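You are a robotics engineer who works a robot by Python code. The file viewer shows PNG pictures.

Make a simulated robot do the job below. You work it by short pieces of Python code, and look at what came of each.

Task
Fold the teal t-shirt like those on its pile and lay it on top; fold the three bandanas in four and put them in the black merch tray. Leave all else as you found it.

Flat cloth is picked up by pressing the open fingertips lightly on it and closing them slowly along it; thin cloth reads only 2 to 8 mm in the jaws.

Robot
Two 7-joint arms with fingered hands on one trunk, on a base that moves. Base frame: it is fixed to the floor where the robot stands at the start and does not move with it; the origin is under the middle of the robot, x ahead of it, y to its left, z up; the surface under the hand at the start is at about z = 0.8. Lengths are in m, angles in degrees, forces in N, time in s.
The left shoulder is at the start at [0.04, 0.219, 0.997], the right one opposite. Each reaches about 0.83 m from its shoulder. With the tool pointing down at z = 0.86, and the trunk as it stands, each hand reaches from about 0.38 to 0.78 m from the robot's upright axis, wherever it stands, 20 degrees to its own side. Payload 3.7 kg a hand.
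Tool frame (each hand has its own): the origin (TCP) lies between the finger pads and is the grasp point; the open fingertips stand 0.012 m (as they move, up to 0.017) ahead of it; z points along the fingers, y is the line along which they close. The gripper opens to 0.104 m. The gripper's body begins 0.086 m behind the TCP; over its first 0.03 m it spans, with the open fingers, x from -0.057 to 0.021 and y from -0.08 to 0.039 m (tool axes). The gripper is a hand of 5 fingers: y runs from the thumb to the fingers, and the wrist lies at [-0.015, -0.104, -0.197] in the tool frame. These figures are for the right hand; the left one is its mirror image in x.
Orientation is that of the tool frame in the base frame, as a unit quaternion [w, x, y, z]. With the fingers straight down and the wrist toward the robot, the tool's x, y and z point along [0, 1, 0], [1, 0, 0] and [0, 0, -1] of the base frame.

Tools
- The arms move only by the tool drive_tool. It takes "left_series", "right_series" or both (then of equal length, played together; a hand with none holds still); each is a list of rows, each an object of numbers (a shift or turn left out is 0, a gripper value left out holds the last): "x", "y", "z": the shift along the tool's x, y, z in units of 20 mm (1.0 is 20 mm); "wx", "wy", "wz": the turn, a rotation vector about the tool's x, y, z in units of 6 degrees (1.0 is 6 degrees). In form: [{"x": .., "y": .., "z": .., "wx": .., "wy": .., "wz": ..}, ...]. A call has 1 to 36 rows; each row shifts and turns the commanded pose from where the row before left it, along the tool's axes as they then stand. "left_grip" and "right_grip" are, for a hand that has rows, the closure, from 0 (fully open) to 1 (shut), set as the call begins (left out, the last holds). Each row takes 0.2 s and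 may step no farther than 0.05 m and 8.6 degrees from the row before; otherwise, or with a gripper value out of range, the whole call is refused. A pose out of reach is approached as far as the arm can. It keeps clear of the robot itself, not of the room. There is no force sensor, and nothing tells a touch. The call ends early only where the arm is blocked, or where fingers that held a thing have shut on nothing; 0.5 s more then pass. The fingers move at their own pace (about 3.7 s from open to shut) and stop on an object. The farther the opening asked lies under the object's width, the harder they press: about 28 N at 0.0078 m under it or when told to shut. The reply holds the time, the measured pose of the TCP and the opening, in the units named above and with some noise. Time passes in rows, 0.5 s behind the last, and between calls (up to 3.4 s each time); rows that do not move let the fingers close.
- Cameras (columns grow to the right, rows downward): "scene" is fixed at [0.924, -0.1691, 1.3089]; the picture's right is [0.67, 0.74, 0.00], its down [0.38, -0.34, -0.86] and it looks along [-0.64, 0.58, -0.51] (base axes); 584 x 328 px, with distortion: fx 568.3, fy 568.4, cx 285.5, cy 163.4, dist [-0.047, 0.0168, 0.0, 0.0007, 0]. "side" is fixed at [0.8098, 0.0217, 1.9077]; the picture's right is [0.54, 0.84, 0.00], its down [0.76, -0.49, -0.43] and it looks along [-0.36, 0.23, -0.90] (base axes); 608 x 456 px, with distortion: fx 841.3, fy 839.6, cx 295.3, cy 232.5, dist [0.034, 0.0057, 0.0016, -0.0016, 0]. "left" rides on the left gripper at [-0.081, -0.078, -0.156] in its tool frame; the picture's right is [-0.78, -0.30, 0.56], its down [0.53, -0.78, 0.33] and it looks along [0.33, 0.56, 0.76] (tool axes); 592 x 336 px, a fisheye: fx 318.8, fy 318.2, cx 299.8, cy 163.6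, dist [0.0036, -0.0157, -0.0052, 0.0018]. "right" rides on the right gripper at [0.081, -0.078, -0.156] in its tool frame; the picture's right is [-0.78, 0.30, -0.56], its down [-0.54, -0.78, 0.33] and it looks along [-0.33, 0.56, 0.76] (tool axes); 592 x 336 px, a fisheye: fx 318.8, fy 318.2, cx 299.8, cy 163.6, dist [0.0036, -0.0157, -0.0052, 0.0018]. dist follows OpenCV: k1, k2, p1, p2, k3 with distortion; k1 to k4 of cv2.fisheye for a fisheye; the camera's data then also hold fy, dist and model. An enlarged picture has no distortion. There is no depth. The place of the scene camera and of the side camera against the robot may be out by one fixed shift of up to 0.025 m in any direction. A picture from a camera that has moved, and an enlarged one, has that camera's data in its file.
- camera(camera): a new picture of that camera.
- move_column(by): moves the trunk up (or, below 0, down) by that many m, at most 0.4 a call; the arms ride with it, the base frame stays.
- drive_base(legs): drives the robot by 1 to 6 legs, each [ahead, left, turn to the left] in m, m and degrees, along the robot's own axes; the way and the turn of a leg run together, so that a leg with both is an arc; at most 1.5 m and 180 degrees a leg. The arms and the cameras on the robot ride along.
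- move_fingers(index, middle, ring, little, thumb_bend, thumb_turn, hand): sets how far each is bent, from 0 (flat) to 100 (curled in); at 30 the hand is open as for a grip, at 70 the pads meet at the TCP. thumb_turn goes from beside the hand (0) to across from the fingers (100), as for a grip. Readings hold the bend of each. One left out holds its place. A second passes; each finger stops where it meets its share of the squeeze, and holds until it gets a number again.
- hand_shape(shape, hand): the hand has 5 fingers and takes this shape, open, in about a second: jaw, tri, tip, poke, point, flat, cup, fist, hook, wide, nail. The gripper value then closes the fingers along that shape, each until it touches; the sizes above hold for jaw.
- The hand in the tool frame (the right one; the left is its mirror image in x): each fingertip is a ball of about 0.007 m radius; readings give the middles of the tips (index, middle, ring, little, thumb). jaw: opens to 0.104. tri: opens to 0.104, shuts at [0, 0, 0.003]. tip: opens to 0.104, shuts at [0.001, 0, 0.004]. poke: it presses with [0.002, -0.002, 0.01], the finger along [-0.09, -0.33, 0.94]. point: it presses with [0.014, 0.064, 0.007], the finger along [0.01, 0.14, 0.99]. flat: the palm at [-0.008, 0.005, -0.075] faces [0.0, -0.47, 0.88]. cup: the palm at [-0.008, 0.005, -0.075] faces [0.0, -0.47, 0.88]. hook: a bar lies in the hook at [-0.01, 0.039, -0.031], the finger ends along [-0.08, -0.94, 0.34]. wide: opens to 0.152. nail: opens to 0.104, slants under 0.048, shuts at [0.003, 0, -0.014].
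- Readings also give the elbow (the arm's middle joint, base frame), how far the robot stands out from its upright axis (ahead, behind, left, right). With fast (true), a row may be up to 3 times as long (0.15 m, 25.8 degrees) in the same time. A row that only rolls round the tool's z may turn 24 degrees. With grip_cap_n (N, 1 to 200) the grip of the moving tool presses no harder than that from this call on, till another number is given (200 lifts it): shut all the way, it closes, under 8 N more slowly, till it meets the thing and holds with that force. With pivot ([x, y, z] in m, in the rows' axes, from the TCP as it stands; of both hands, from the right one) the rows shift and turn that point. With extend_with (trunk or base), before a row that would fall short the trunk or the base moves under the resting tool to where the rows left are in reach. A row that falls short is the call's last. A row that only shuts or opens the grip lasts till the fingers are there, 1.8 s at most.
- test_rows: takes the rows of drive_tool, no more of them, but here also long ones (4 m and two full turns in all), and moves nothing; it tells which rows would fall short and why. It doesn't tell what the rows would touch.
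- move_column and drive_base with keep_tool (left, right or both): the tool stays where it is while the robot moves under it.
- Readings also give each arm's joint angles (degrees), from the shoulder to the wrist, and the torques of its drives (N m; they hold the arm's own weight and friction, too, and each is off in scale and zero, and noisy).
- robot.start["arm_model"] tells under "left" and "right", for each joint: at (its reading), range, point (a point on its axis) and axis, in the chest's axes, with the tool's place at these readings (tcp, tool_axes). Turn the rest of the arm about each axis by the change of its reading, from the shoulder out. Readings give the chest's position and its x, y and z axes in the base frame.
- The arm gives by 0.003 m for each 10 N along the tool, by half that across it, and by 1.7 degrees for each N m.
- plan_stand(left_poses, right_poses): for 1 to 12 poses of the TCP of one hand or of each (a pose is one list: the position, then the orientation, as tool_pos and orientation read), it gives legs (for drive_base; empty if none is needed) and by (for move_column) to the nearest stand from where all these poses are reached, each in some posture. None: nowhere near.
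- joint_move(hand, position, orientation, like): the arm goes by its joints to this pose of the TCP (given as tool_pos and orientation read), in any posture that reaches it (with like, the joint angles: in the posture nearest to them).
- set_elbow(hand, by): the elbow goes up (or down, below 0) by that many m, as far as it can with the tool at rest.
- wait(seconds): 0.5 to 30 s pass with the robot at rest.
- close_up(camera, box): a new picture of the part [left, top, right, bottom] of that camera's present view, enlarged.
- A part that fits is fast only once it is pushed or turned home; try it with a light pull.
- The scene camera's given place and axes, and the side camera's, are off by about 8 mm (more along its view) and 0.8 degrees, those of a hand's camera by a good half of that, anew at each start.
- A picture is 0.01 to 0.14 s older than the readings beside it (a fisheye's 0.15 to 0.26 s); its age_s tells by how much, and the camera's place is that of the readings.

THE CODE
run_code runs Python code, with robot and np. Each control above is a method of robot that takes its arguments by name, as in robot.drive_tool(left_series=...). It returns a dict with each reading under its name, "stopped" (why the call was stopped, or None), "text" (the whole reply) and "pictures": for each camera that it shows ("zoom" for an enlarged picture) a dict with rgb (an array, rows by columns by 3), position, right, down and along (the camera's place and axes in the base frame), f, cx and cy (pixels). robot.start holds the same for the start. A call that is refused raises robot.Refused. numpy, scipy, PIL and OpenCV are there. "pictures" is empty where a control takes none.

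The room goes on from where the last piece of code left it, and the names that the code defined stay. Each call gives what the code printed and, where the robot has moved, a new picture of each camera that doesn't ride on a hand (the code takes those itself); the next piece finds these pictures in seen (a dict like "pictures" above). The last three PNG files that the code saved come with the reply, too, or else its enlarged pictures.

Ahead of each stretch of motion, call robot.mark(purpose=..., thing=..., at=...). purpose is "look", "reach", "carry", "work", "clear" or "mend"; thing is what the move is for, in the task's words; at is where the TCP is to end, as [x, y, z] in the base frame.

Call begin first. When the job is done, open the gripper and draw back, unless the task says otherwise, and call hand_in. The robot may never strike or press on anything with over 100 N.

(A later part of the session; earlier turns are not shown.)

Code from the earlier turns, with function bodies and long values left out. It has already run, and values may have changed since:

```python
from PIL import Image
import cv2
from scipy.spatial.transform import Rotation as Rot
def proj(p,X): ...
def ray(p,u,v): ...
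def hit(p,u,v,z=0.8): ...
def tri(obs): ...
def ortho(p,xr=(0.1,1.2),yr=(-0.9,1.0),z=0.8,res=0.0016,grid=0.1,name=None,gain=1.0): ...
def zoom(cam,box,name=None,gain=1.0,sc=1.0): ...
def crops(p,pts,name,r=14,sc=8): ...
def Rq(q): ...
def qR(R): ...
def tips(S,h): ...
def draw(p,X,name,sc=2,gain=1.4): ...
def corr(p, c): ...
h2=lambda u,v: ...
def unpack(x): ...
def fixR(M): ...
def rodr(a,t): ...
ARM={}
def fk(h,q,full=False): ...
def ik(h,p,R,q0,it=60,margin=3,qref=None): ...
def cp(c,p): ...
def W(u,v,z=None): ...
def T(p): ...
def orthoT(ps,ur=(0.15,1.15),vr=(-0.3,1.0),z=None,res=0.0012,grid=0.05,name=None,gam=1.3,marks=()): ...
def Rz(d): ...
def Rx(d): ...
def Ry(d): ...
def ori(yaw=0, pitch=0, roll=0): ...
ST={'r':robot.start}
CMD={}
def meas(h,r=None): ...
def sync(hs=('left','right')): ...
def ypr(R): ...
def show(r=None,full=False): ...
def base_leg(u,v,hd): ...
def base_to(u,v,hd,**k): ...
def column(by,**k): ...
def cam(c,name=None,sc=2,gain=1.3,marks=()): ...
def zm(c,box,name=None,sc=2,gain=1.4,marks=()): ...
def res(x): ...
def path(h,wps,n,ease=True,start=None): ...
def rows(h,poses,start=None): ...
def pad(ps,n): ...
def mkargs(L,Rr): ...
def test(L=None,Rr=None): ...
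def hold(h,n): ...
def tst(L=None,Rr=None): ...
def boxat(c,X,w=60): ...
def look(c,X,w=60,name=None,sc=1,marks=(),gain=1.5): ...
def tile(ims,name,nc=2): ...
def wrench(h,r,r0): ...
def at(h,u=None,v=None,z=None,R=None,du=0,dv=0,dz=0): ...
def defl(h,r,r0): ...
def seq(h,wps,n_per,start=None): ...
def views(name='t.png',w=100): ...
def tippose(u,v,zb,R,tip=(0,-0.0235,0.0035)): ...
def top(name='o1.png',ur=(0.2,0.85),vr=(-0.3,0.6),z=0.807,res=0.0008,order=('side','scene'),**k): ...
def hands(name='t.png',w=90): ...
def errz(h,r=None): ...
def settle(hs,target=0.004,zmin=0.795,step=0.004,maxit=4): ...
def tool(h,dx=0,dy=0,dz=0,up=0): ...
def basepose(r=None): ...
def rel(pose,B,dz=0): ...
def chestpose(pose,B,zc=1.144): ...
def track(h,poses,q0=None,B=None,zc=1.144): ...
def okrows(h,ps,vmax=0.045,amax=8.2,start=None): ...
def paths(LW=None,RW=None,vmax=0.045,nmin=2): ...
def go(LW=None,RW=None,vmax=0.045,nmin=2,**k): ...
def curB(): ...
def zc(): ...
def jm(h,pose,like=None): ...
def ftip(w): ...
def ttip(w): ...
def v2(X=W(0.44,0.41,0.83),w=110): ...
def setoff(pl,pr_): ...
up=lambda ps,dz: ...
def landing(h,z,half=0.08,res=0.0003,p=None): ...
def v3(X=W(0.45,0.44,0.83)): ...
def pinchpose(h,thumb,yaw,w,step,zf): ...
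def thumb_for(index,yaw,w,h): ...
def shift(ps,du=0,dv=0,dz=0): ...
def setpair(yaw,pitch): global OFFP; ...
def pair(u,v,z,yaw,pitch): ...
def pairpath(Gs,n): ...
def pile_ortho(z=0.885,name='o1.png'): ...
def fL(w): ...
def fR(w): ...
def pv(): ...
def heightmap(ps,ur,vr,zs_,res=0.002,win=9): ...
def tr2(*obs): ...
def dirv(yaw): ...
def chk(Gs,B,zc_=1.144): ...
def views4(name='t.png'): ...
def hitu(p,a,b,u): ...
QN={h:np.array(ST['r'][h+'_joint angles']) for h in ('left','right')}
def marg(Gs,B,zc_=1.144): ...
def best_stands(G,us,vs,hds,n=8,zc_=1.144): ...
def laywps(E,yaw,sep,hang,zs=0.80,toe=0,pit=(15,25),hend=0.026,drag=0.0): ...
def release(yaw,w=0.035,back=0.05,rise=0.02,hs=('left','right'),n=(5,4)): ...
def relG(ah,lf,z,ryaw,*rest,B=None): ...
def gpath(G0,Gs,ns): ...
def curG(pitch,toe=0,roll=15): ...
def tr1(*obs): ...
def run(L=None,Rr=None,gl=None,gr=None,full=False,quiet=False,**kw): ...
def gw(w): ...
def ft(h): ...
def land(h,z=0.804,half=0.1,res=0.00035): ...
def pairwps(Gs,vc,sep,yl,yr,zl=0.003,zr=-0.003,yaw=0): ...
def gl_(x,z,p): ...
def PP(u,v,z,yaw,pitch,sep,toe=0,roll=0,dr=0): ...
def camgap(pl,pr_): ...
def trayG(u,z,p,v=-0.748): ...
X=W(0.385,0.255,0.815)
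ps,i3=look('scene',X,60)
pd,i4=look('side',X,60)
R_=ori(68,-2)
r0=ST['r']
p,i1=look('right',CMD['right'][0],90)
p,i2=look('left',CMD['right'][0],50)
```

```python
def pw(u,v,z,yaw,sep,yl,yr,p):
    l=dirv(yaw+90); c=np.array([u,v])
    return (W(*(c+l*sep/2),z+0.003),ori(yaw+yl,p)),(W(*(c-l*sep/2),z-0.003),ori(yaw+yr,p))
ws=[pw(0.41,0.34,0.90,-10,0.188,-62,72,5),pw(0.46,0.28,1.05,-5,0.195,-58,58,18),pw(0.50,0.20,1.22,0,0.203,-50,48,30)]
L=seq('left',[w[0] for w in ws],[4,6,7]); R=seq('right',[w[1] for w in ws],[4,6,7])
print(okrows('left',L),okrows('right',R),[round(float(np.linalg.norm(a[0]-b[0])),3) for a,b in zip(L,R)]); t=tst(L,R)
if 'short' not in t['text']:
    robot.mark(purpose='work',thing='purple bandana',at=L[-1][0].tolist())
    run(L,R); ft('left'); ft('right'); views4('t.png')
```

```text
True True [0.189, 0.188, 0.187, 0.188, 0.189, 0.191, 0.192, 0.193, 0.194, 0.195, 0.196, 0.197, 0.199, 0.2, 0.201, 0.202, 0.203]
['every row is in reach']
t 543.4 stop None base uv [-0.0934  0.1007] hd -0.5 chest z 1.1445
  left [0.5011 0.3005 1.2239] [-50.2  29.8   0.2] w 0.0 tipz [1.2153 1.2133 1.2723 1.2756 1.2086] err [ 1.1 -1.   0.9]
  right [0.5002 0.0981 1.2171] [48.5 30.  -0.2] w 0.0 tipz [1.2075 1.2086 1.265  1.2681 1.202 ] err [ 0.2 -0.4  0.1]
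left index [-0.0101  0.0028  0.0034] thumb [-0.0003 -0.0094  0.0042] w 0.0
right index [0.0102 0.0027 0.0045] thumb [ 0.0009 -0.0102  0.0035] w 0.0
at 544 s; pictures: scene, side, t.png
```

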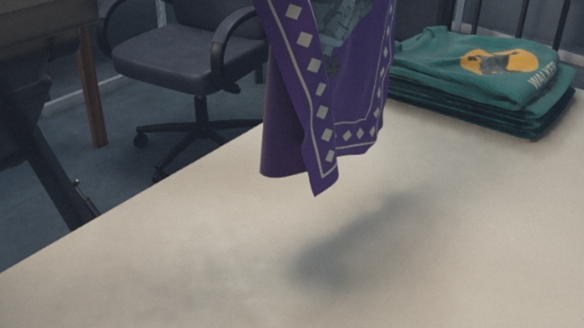

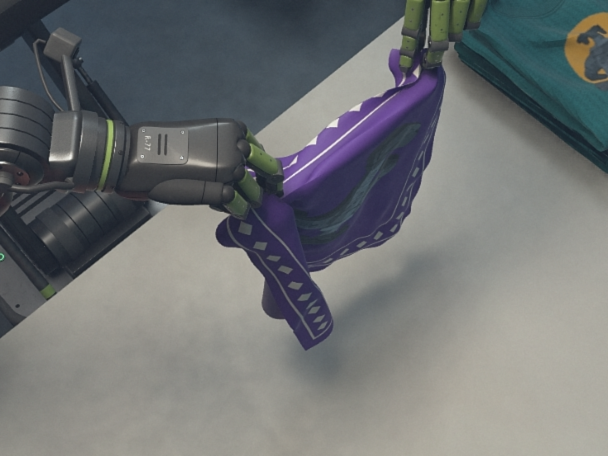

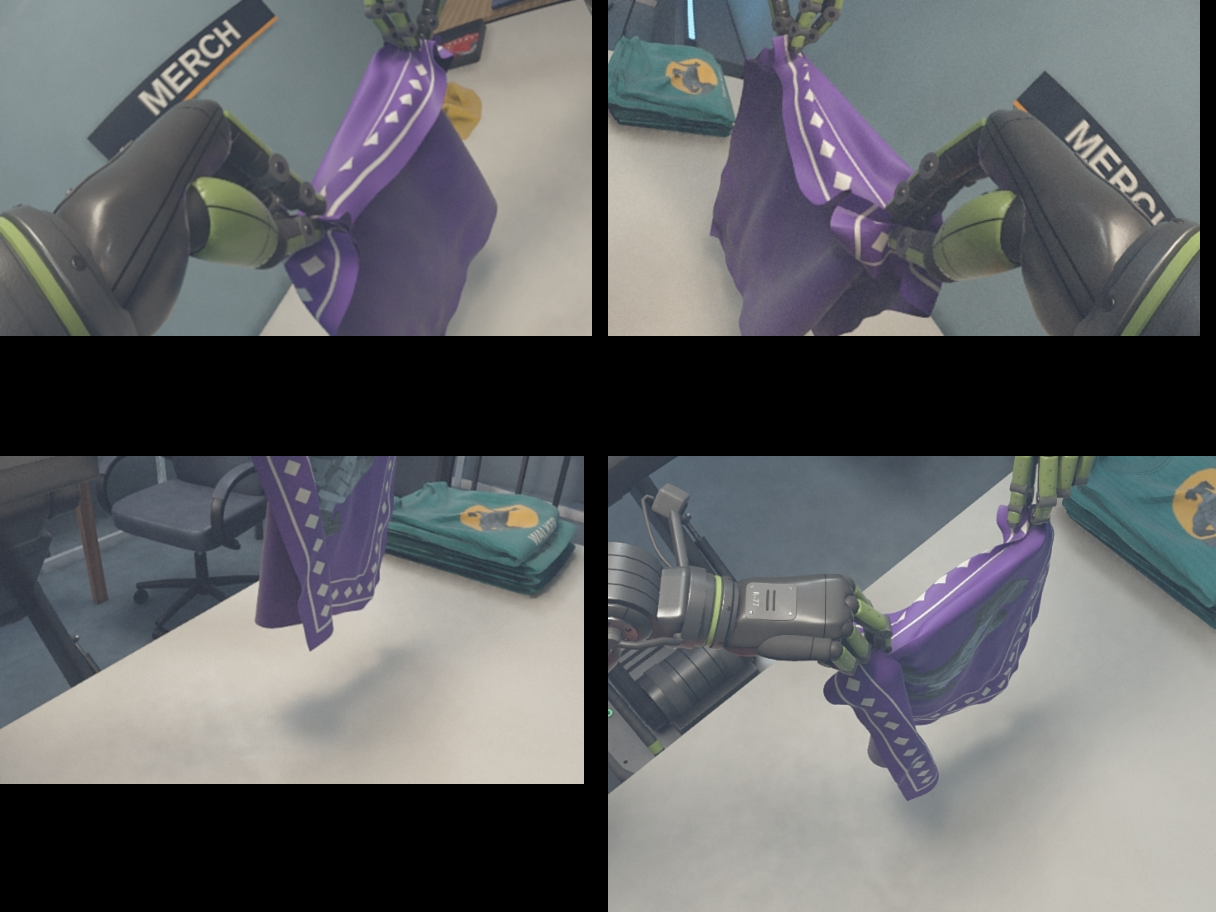

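```python
Gs=[(0.665,1.20,40,-48,48),(0.665,1.155,40,-48,48),(0.615,1.125,36,-50,50),(0.46,0.985,22,-56,56),(0.32,0.865,10,-60,60),(0.268,0.828,5,-62,62)]
ws=[pw(u,0.13,z,0,0.208,yl,yr,p) for u,z,p,yl,yr in Gs]; ns=[6,2,3,7,7,3]
L=seq('left',[w[0] for w in ws],ns); R=seq('right',[w[1] for w in ws],ns)
print(okrows('left',L),okrows('right',R),max(round(float(np.linalg.norm(a[0]-b[0])),3) for a,b in zip(L,R)),min(camgap(a,b) for a,b in zip(L,R))); t=tst(L,R)
if 'short' not in t['text']:
    robot.mark(purpose='work',thing='purple bandana',at=L[-1][0].tolist())
    run(L,R); ft('left'); ft('right'); views4('t.png')
    orthoT(cam('side'),(0.2,0.75),(-0.15,0.42),z=0.805,res=0.0008,gam=1.6,name='a.png')
```

```text
False False 0.208 0.30332780517513463
['every row is in reach']
t 553.6 stop None base uv [-0.0935  0.1007] hd -0.5 chest z 1.144
  left [0.2676 0.2339 0.8323] [-62.1   5.2  -0. ] w 0.0 tipz [0.8222 0.8219 0.891  0.8952 0.8208] err [-0.4 -0.1  1.3]
  right [0.2671 0.0266 0.8247] [62.   5.6  0. ] w 0.0 tipz [0.814  0.8133 0.8826 0.8866 0.8141] err [-0.9  0.6 -0.3]
left index [-0.0101  0.0028  0.0034] thumb [-0.0011 -0.0082  0.0038] w 0.0
right index [0.0083 0.0036 0.0041] thumb [ 0.0002 -0.0092  0.0027] w 0.0
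at 554 s; pictures: scene, side, t.png, a.png
```

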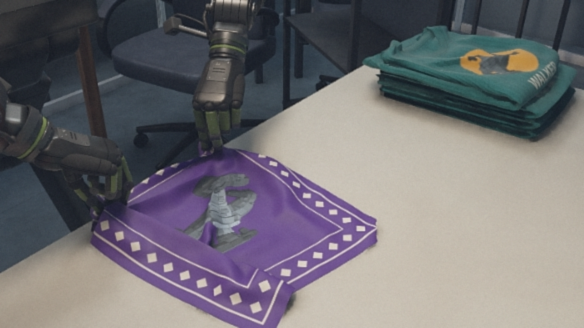

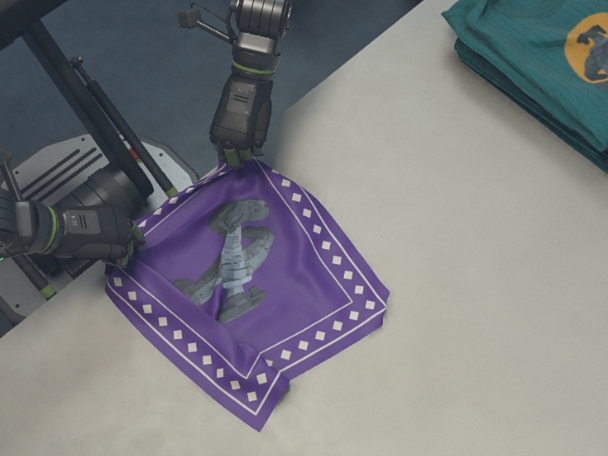

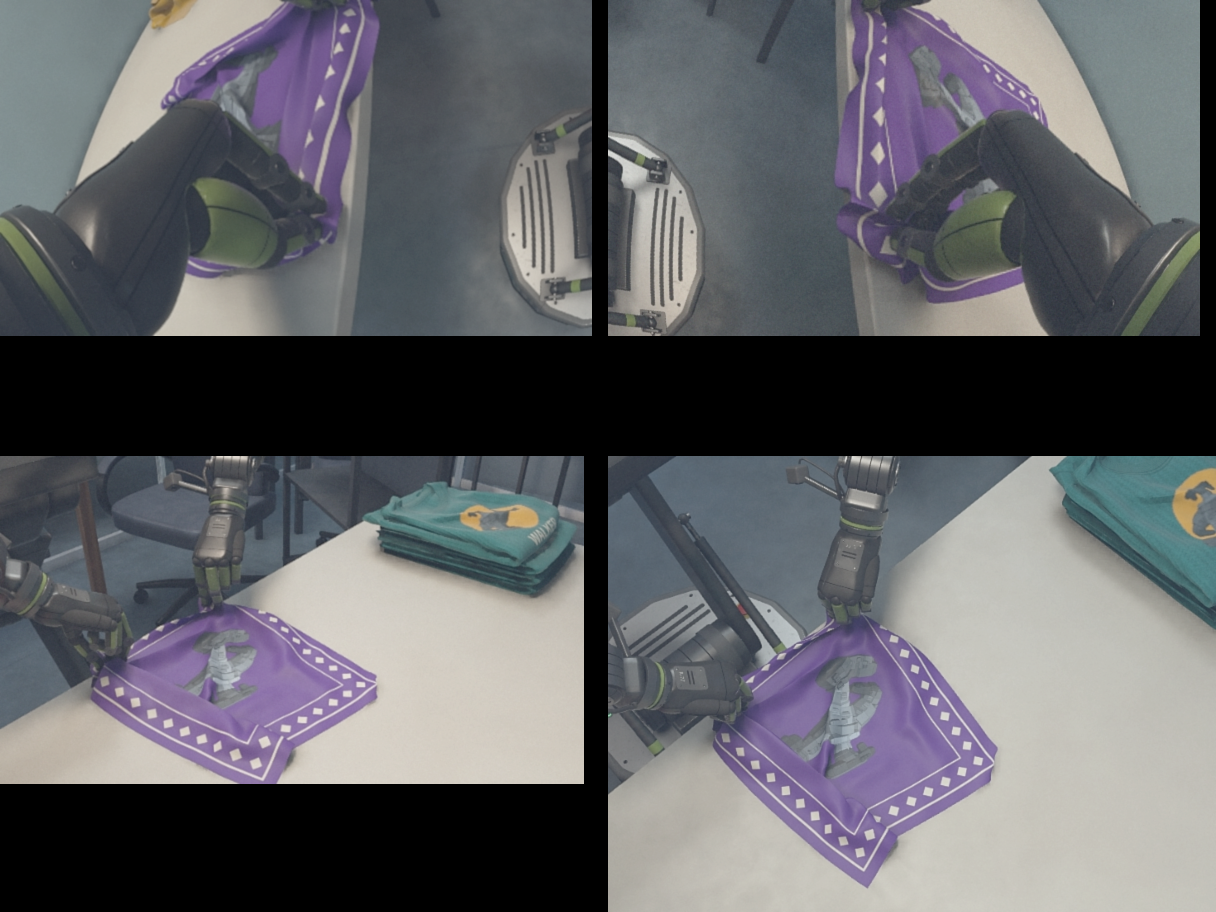

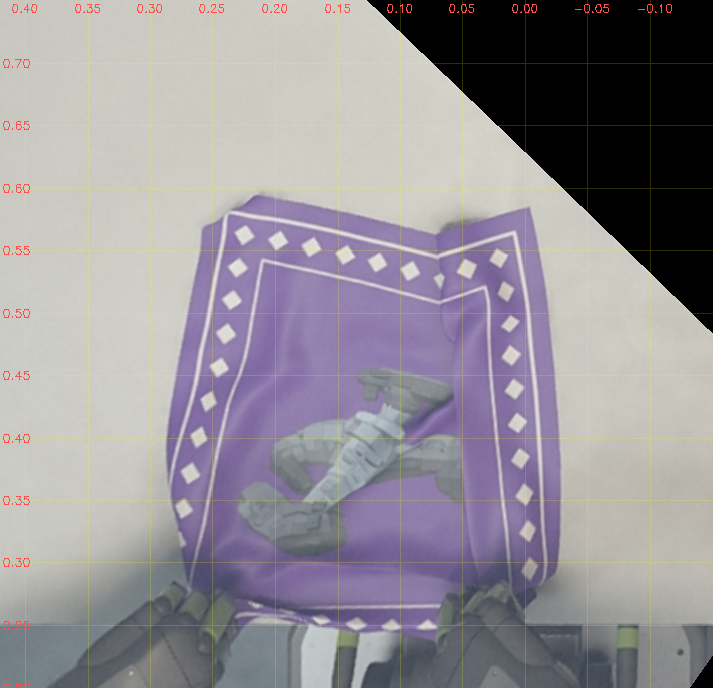

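```python
L=seq('left',[at('left',dv=0.014,du=-0.002,dz=-0.002),at('left',dv=0.05,du=-0.005,dz=0.008),(W(0.31,0.305,0.885),ori(-42,3)),(W(0.395,0.285,0.90),ori(-10,0))],[4,3,4,6])
R=seq('right',[at('right',dv=-0.014,du=-0.002,dz=-0.002),at('right',dv=-0.05,du=-0.005,dz=0.008),(W(0.31,-0.04,0.88),ori(42,3)),(W(0.38,-0.02,0.895),ori(5,0))],[4,3,4,6])
print(okrows('left',L),okrows('right',R),min(camgap(a,b) for a,b in zip(L,R))); t=tst(L,R)
if 'short' not in t['text']:
    robot.mark(purpose='clear',thing='purple bandana',at=L[6][0].tolist())
    run(L[:7],R[:7],gl=gw(0.034),gr=gw(0.034),quiet=True)
    robot.mark(purpose='reach',thing='purple bandana',at=L[-1][0].tolist())
    run(L[7:],R[7:],gl=gw(0.06),gr=gw(0.06)); views4('t.png')
    orthoT(cam('side'),(0.2,0.75),(-0.15,0.42),z=0.805,res=0.0008,gam=1.6,name='a.png')
```

```text
True True 0.15909530722558177
['left hand would fall short: row 16, 17 (row 16: joint 5, 7 at its end (1 is at the shoulder); short by 0.004 m and 2.0 degrees; another posture of the arm reaches the last pose; with extend_with the robot looks for a place from which the rows are in reach)']
at 554 s; pictures: scene, side
```

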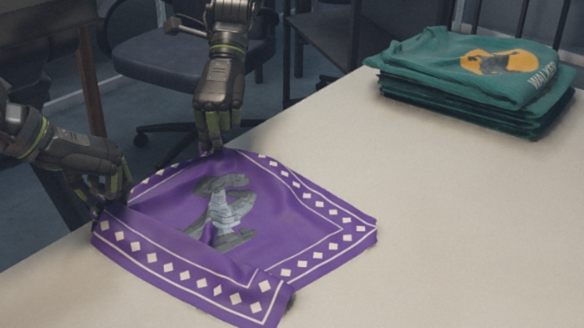

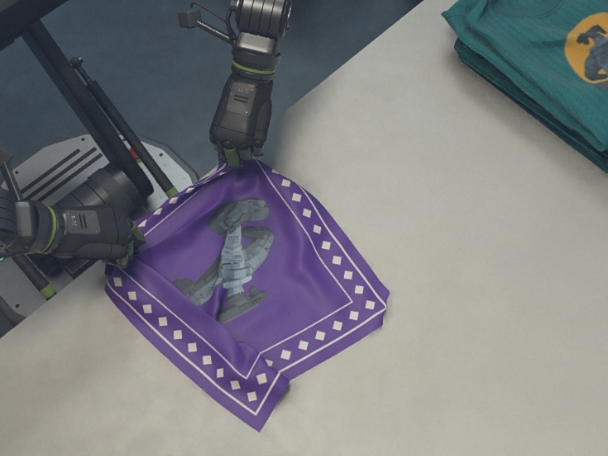

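```python
for ub in (-0.093,-0.12,-0.14,-0.16):
    print(ub,[round(float(marg([g],(ub,0.11,-0.5)))) for g in [(0.392,0.13,0.811,-3,0,0.27,0,0),(0.392,0.13,0.89,-3,0,0.31,0,0),(0.392,0.13,0.811,-3,0,0.33,0,0),(0.46,0.13,1.03,-5,15,0.32,0,0),(0.62,0.10,1.0,-10,36,0.32,0,0),(0.34,0.147,0.826,-10,20,0.32,0,0)]])
for yl,pp,rl in ((-10,0,0),(-18,0,0),(-10,0,-6),(-10,0,6),(-25,0,0)):
    L=seq('left',[(W(0.31,0.305,0.885),ori(-42,3)),(W(0.395,0.285,0.88),ori(yl,pp,rl)),(W(0.395,0.285,0.81),ori(yl,pp,rl))],[6,6,3]); print(yl,pp,rl); tst(L)
```

```text
-0.093 [32, 26, 30, 23, 46, 13]
-0.12 [35, 29, 36, 26, 50, 17]
-0.14 [37, 31, 40, 29, 49, 20]
-0.16 [40, 33, 41, 31, 44, 23]
-10 0 0
['left hand would fall short: row 11, 12 (row 11: joint 5, 7 at its end (1 is at the shoulder); short by 0.005 m and 2.0 degrees; another posture of the arm reaches the last pose; with extend_with the robot looks for a place from which the rows are in reach)']
-18 0 0
['every row is in reach']
-10 0 -6
['left hand would fall short: row 12 (row 12: joint 5, 7 at its end (1 is at the shoulder); short by 0.005 m and 5.0 degrees; another posture of the arm reaches the last pose; with extend_with the robot looks for a place from which the rows are in reach)']
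-10 0 6
['left hand would fall short: row 11, 12 (row 11: joint 5, 7 at its end (1 is at the shoulder); short by 0.011 m and 4.0 degrees; another posture of the arm reaches the last pose; with extend_with the robot looks for a place from which the rows are in reach)']
-25 0 0
['every row is in reach']
at 554 s; pictures: scene, side
```

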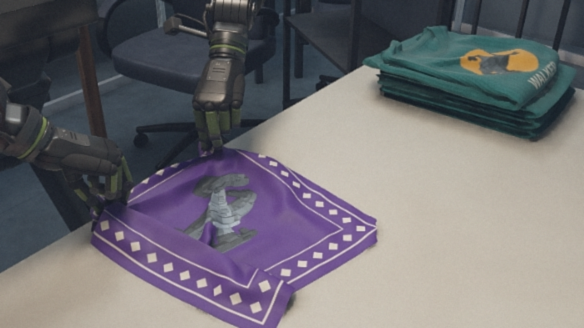

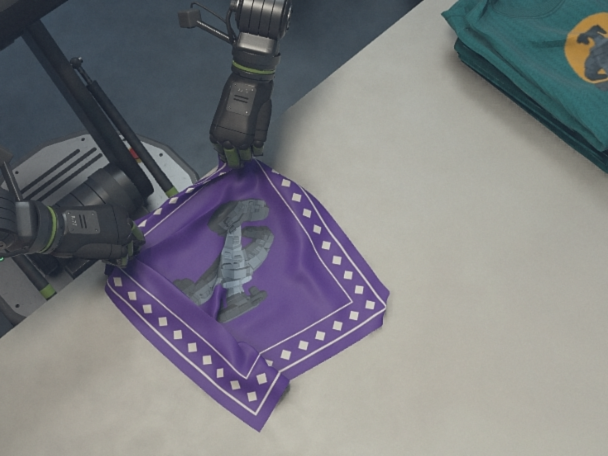

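```python
L=seq('left',[at('left',dv=0.014,du=-0.002,dz=-0.002),at('left',dv=0.05,du=-0.005,dz=0.008),(W(0.31,0.305,0.875),ori(-45,3)),(W(0.395,0.285,0.88),ori(-19,0))],[4,3,4,6])
R=seq('right',[at('right',dv=-0.014,du=-0.002,dz=-0.002),at('right',dv=-0.05,du=-0.005,dz=0.008),(W(0.31,-0.04,0.87),ori(42,3)),(W(0.38,-0.02,0.875),ori(8,0))],[4,3,4,6])
print(okrows('left',L),okrows('right',R),min(camgap(a,b) for a,b in zip(L,R))); t=tst(L,R)
if 'short' not in t['text']:
    robot.mark(purpose='clear',thing='purple bandana',at=L[6][0].tolist())
    run(L[:7],R[:7],gl=gw(0.034),gr=gw(0.034),quiet=True)
    robot.mark(purpose='reach',thing='purple bandana',at=L[-1][0].tolist())
    run(L[7:],R[7:],gl=gw(0.06),gr=gw(0.06),full=True); views4('t.png')
    orthoT(cam('side'),(0.2,0.75),(-0.15,0.42),z=0.805,res=0.0008,gam=1.6,name='a.png')
```

```text
True True 0.1800549220736002
['every row is in reach']
t 558.4 stop None base uv [-0.0934  0.1007] hd -0.5 chest z 1.1443
  left [0.3951 0.2848 0.8803] [-19.2  -0.2   0.2] w 0.0587 tipz [0.8697 0.8693 0.9285 0.9354 0.8702] err [ 0.1 -0.2  0.3]
    q [24.8, 6.4, -2.2, 115.9, -162.5, 103.6, 172.4] tau [10.42, 1.06, 0.57, 4.25, 0.09, -0.77, -0.1] bend [47.0, 47.0, 95.0, 96.0, 49.0, 100.0] elb [0.0979 0.3568 0.8671]
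  right [ 0.3804 -0.0212  0.8743] [ 8.2  0.2 -0. ] w 0.0577 tipz [0.863  0.863  0.9232 0.9295 0.864 ] err [ 0.4 -1.2 -0.7]
    q [36.4, 28.2, -38.7, 118.9, 25.1, -95.6, 39.8] tau [14.23, 2.0, 4.43, 2.47, -0.42, 0.92, -0.04] bend [47.0, 47.0, 95.0, 96.0, 49.0, 100.0] elb [ 0.1266 -0.2548  0.9251]
at 558 s; pictures: scene, side, t.png, a.png
```

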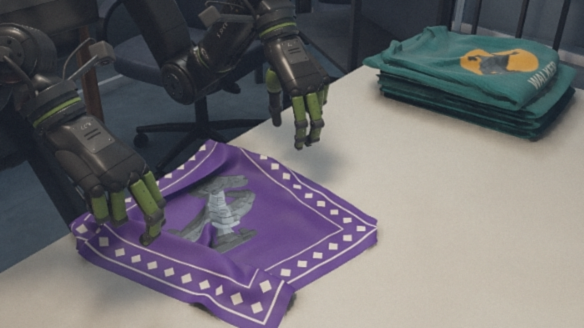

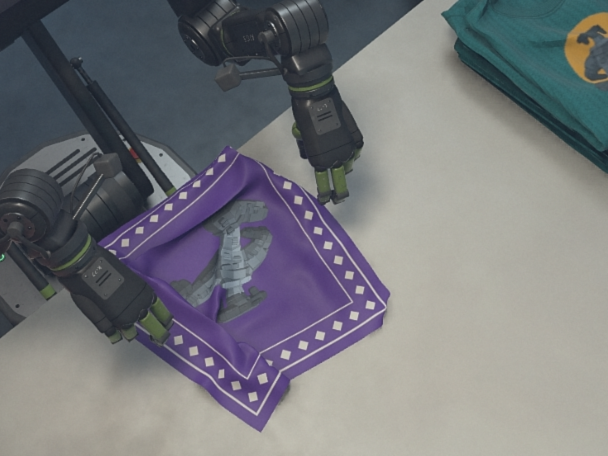

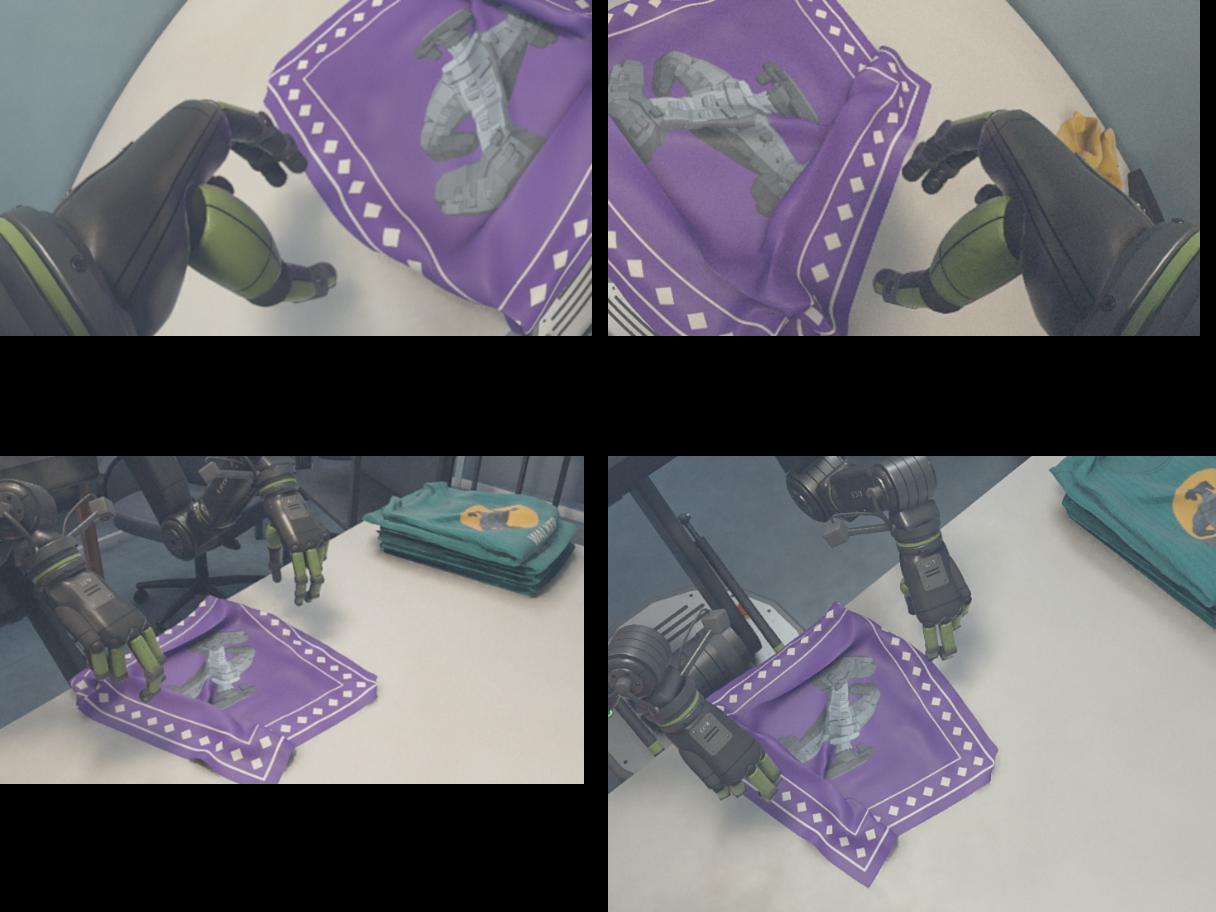

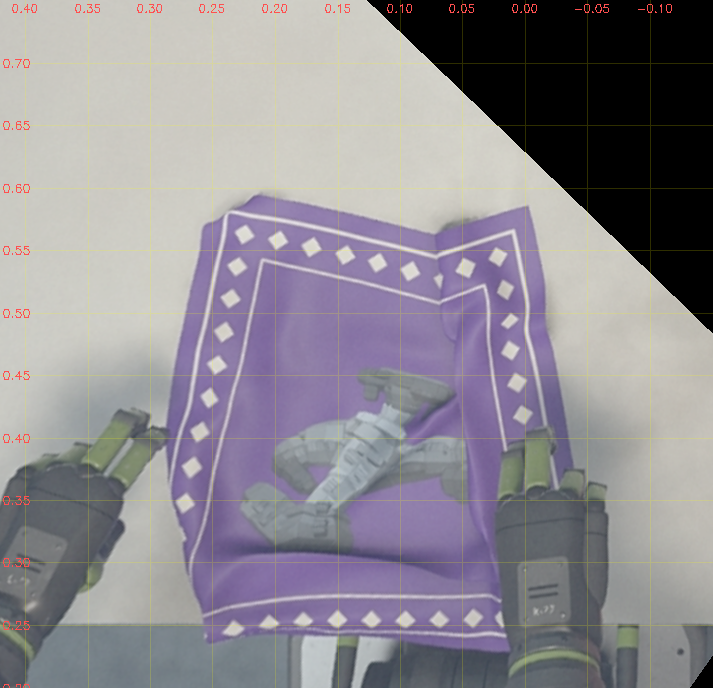

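```python
print(ARM['left']['rng'].T, QN)
X=W(0.39,0.265,0.805); pl,i1=look('left',X,110); X=W(0.385,0.0,0.805); pr,i2=look('right',X,110)
a1=orthoT(pl,(0.28,0.52),(0.14,0.36),z=0.805,res=0.0004,grid=0.02,gam=1.5); a2=orthoT(pr,(0.28,0.52),(-0.08,0.14),z=0.81,res=0.0004,grid=0.02,gam=1.5)
tile([i1,i2,a1,a2],'t.png')
```

```text
[[ -66.  -23. -147.    2. -164. -115. -172.]
 [ 170.  147.  147.  144.  164.  115.  172.]] {'left': array([100.5,  49.8, -86.5,  97.1,  70.5, -75.6,  49.5]), 'right': array([ 83.3,  27.1, -63.2,  93.6,  52.3, -94.8,  55. ])}
at 558 s; pictures: t.png
```

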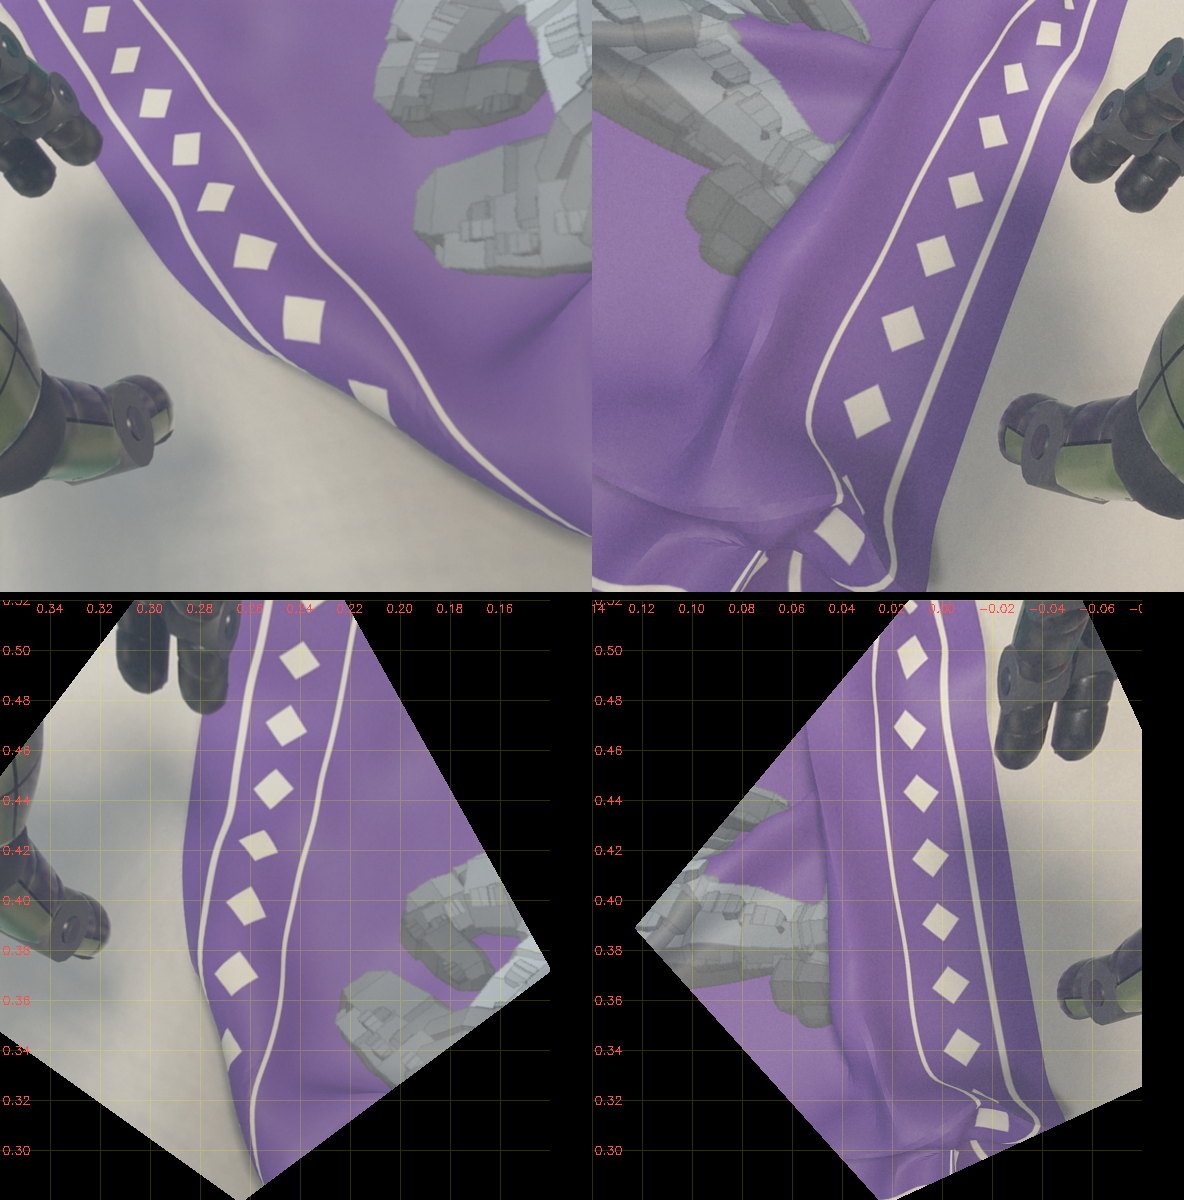

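```python
def quat(R): q=Rot.from_matrix(R).as_quat(); return [q[3],q[0],q[1],q[2]]
tg=(W(0.405,0.275,0.90),ori(-12,0))
pp_,R_=chestpose(tg,curB()); qn,ep,er=ik('left',pp_,R_,[36,28,-38,118,25,-95,39]); print(qn,ep,er)
q0=np.array(ST['r']['left_joint angles'])
for s in np.linspace(0,1,9):
    p_,_=fk('left',q0+s*(qn-q0)); print(np.round(p_+[0,0,1.144],3),end=' ')
robot.mark(purpose='reach',thing='purple bandana',at=tg[0].tolist())
try:
    r=robot.joint_move(hand='left',position=tg[0].tolist(),orientation=quat(tg[1]),like=qn.tolist()); ST['r']=r; sync(['left']); show(full=True)
except robot.Refused as e: print('REFUSED',e)
```

```text
[ 41.1944  38.5252 -35.8784 115.1103  38.6849 -88.8414  33.8608] 3.430380022903356e-05 0.0043442371527424
[0.485 0.182 0.882] [0.523 0.095 0.959] [0.514 0.031 1.062] [0.498 0.023 1.163] [0.515 0.064 1.225] [0.567 0.115 1.216] [0.611 0.147 1.13 ] [0.593 0.16  1.004] [0.497 0.179 0.9  ] t 563.8 stop None base uv [-0.0934  0.1007] hd -0.5 chest z 1.1442
  left [0.4055 0.2748 0.9001] [-12.1  -0.2  -0.3] w 0.0587 tipz [0.8896 0.889  0.9481 0.9549 0.89  ] err [0. 0. 0.]
    q [41.5, 37.4, -35.9, 115.3, 38.3, -89.9, 34.0] tau [11.75, 3.14, 5.05, 2.4, -0.58, 0.65, -0.03] bend [47.0, 47.0, 95.0, 96.0, 49.0, 100.0] elb [0.1328 0.5049 0.9612]
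  right [ 0.3801 -0.0207  0.8746] [8.1 0.1 0.1] w 0.0577 tipz [0.8633 0.8632 0.9235 0.9297 0.8643] err [ 0.1 -0.7 -0.4]
    q [36.5, 28.2, -38.7, 119.0, 25.2, -95.7, 39.8] tau [14.17, 1.69, 4.22, 1.95, -0.49, 0.89, -0.09] bend [47.0, 47.0, 95.0, 96.0, 49.0, 100.0] elb [ 0.1267 -0.2548  0.924 ]
at 564 s; pictures: scene, side
```

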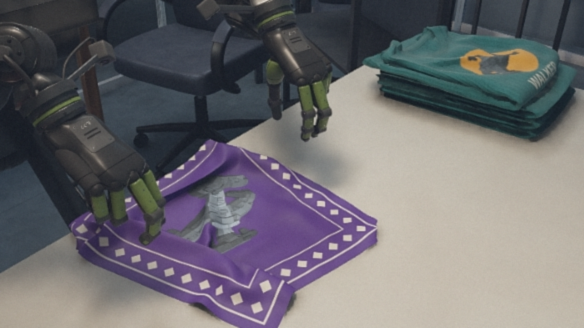

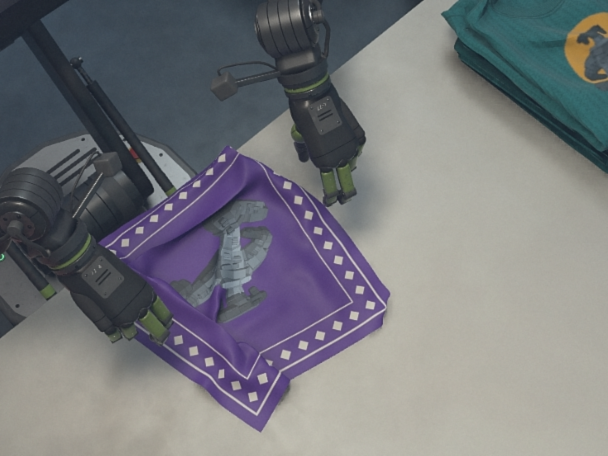

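```python
def blobs(p,amin=60,amax=4000,mode='purple'):
    im=cv2.GaussianBlur(p['rgb'],(3,3),0).astype(float); mx=im.max(2); sat=(mx-im.min(2))/(mx+1)
    g=im[...,1] if mode=='purple' else im[...,2]
    bg=cv2.medianBlur(g.astype('u1'),81).astype(float)
    m=((sat<(0.2 if mode=='purple' else 0.25))&(g>bg*1.2+4)).astype('u1'); m=cv2.morphologyEx(m,cv2.MORPH_OPEN,np.ones((3,3)))
    n,lab,st,cen=cv2.connectedComponentsWithStats(m); out=[]
    for i in range(1,n):
        a=st[i,4]
        if amin<a<amax:
            pts=np.argwhere(lab==i); ev=np.linalg.eigvalsh(np.cov(pts.T)); 
            if ev[1]/ev[0]<14 and a/(12*np.sqrt(ev[0]*ev[1]))>0.9: out.append(cen[i])
    return out
def match(pa,pb,zr=(0.795,0.845),tol=0.003,mode='purple'):
    out=[]
    for a in blobs(pa,mode=mode):
        c=[]
        for b in blobs_cache(pb,mode):
            X,e=tri([(pa,*a),(pb,*b)])
            if zr[0]<X[2]<zr[1] and max(e)<tol: c.append((max(e),np.round(T(X),4)))
        if c: out.append(sorted(c,key=lambda x:x[0]))
    return out
_bc={}
def blobs_cache(p,mode):
    k=id(p)
    if k not in _bc or _bc[k][0] is not p: _bc[k]=(p,blobs(p,mode=mode))
    return _bc[k][1]
X=W(0.41,0.255,0.81)
pl,i1=look('left',X,90); ps,i2=look('scene',X,75); pd,i3=look('side',X,75)
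for m in match(pd,pl): print('side-left',m)
for m in match(pd,ps): print('side-scene',m)
X=W(0.39,0.0,0.81)
pr,i4=look('right',X,90); pl2,i5=look('left',X,60); ps2,i6=look('scene',X,75)
for m in match(pr,pl2): print('right-left',m)
tile([i1,i2,i3,i4,i5,i6],'t.png')
```

```text
side-left [(0.0021, array([0.3324, 0.2655, 0.8303]))]
side-left [(0.0015, array([0.3584, 0.2647, 0.829 ]))]
side-left [(0.0014, array([0.3843, 0.2613, 0.8238]))]
side-left [(0.0022, array([0.3451, 0.2257, 0.8057]))]
side-left [(0.0009, array([0.4188, 0.2475, 0.8433])), (0.0013, array([0.4099, 0.2574, 0.8174]))]
side-left [(0.0014, array([0.4346, 0.2522, 0.811 ])), (0.0015, array([0.4431, 0.2429, 0.8374]))]
side-left [(0.0014, array([0.4603, 0.247 , 0.8085])), (0.0016, array([0.4678, 0.2384, 0.8338]))]
side-left [(0.0013, array([0.4861, 0.2417, 0.8076])), (0.0017, array([0.493 , 0.2337, 0.8323]))]
side-left [(0.0003, array([0.511 , 0.2371, 0.8106]))]
side-scene [(0.0002, array([0.3567, 0.2643, 0.8255]))]
side-scene [(0.0001, array([0.3826, 0.2612, 0.82  ]))]
side-scene [(0.0001, array([0.4085, 0.2572, 0.814 ]))]
side-scene [(0.0001, array([0.4334, 0.252 , 0.8075]))]
side-scene [(0.0005, array([0.3921, 0.1946, 0.8007]))]
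side-scene [(0.0, array([0.4589, 0.2469, 0.8047]))]
side-scene [(0.0007, array([0.3734, 0.1512, 0.8025]))]
side-scene [(0.0, array([0.4849, 0.2417, 0.8039]))]
side-scene [(0.0004, array([0.5087, 0.2406, 0.8001]))]
right-left [(0.0013, array([0.4023, 0.0899, 0.8128]))]
right-left [(0.002, array([0.4728, 0.0117, 0.805 ]))]
right-left [(0.0006, array([0.3916, 0.0616, 0.8244]))]
right-left [(0.0018, array([0.4463, 0.0068, 0.8051]))]
right-left [(0.001, array([0.3986, 0.0474, 0.8024]))]
right-left [(0.0015, array([0.4199, 0.0025, 0.8046]))]
right-left [(0.001, array([0.379 , 0.0464, 0.8012]))]
right-left [(0.0013, array([ 0.3931, -0.0019,  0.805 ]))]
right-left [(0.001, array([ 0.3668, -0.0062,  0.8056]))]
at 564 s; pictures: t.png
```

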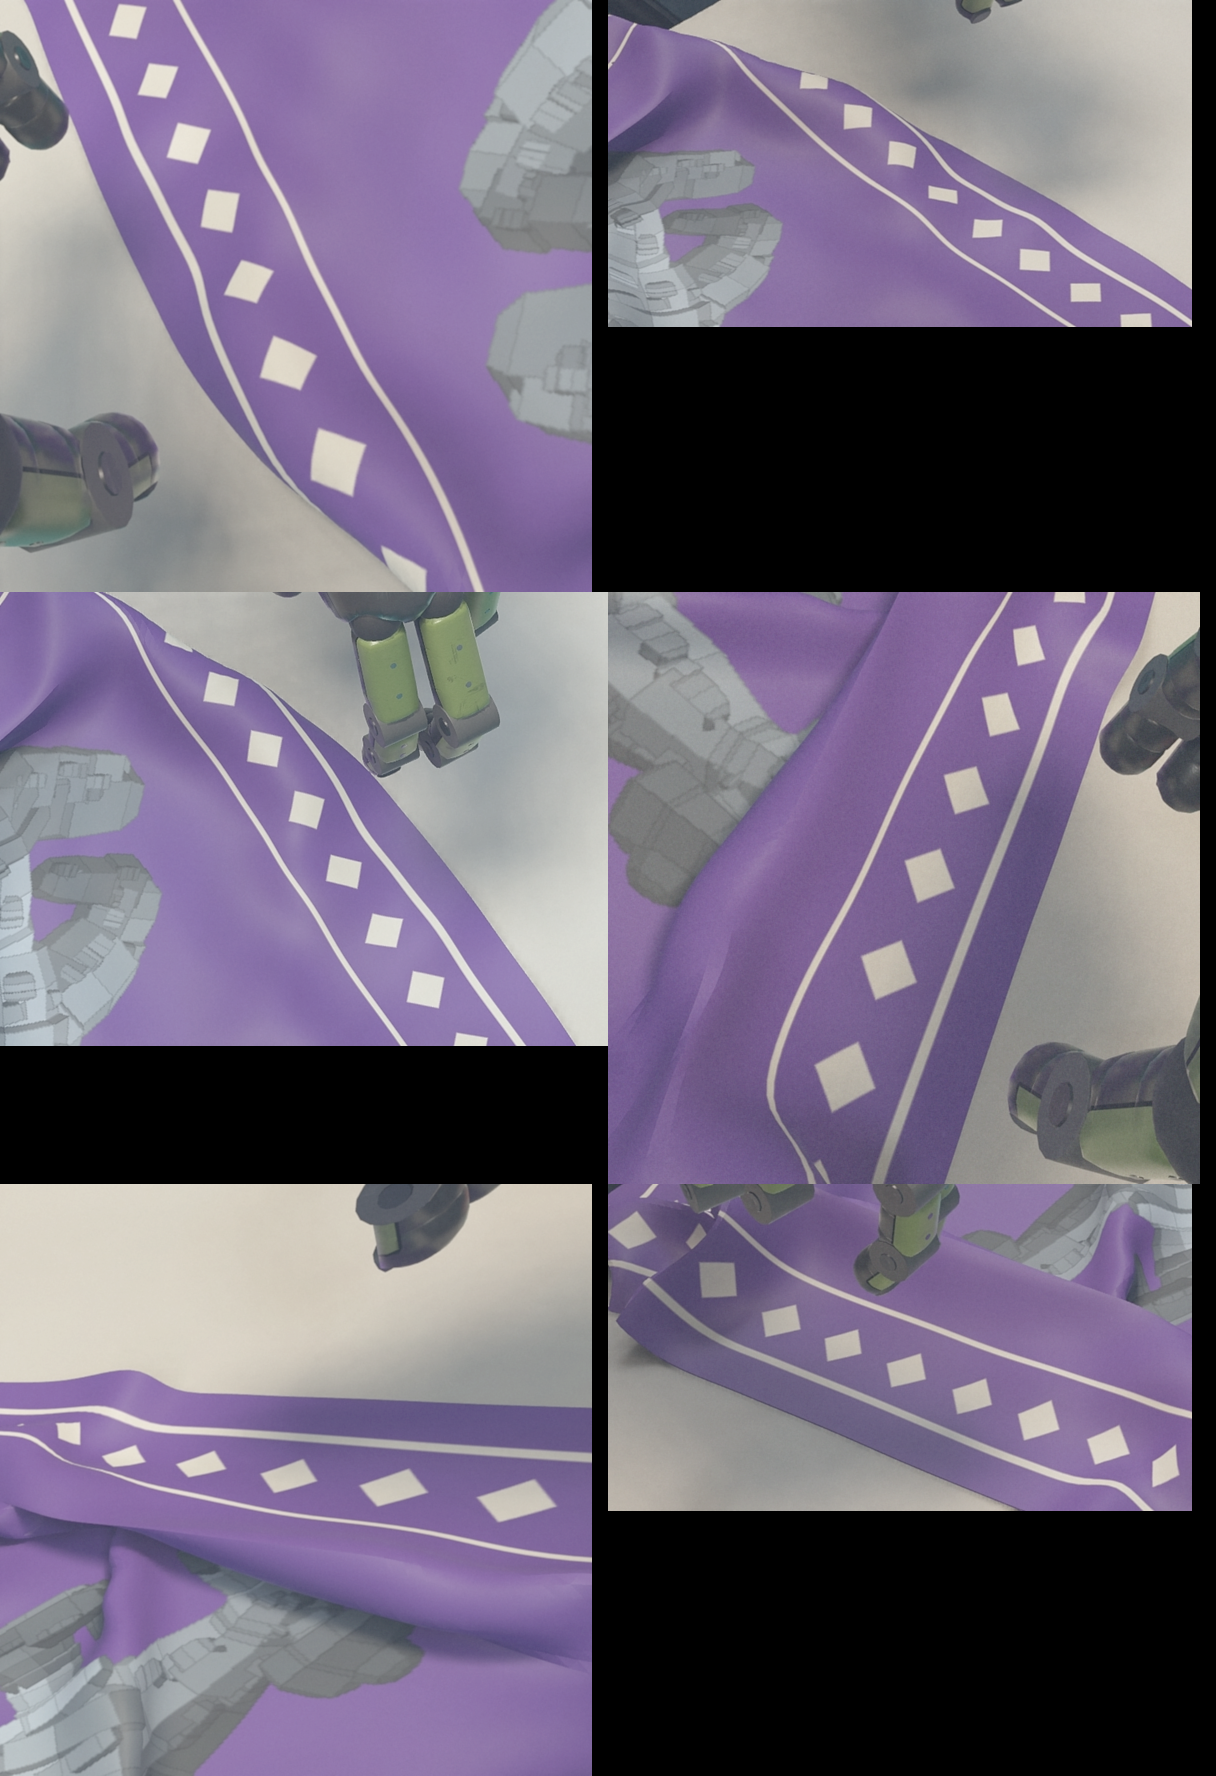

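```python
RL=ori(-10,-0.5); RR=ori(7,-0.5)
robot.mark(purpose='reach',thing='purple bandana',at=W(0.409,0.255,0.8145).tolist())
r0=ST['r']
run(seq('left',[(W(0.409,0.258,0.85),RL),(W(0.409,0.254,0.8145),RL)],[3,4]),seq('right',[(W(0.392,-0.003,0.84),RR),(W(0.392,-0.002,0.8075),RR)],[3,4]),quiet=True)
settle(['left','right']); print(wrench('left',ST['r'],r0),wrench('right',ST['r'],r0))
p,i1=look('left',CMD['left'][0],100); p,i2=look('right',CMD['right'][0],100); p,i3=look('scene',CMD['left'][0],70); p,i4=look('scene',CMD['right'][0],70)
tile([i1,i2,i3,i4],'t.png')
```

```text
t 565.4 stop None base uv [-0.0934  0.1007] hd -0.5 chest z 1.1443
  left [0.4086 0.2537 0.8175] [-9.7 -0.2  0. ] w 0.0587 tipz [0.8069 0.807  0.8656 0.8725 0.8074] err [-0.4 -0.3  3. ]
  right [ 0.3923 -0.0026  0.8105] [ 6.8 -0.   0. ] w 0.0577 tipz [0.7991 0.7991 0.8594 0.8657 0.8003] err [ 0.3 -0.6  3. ]
[1.  1.3 4.6] [1.9 0.  4.2]
at 566 s; pictures: scene, side, t.png
```

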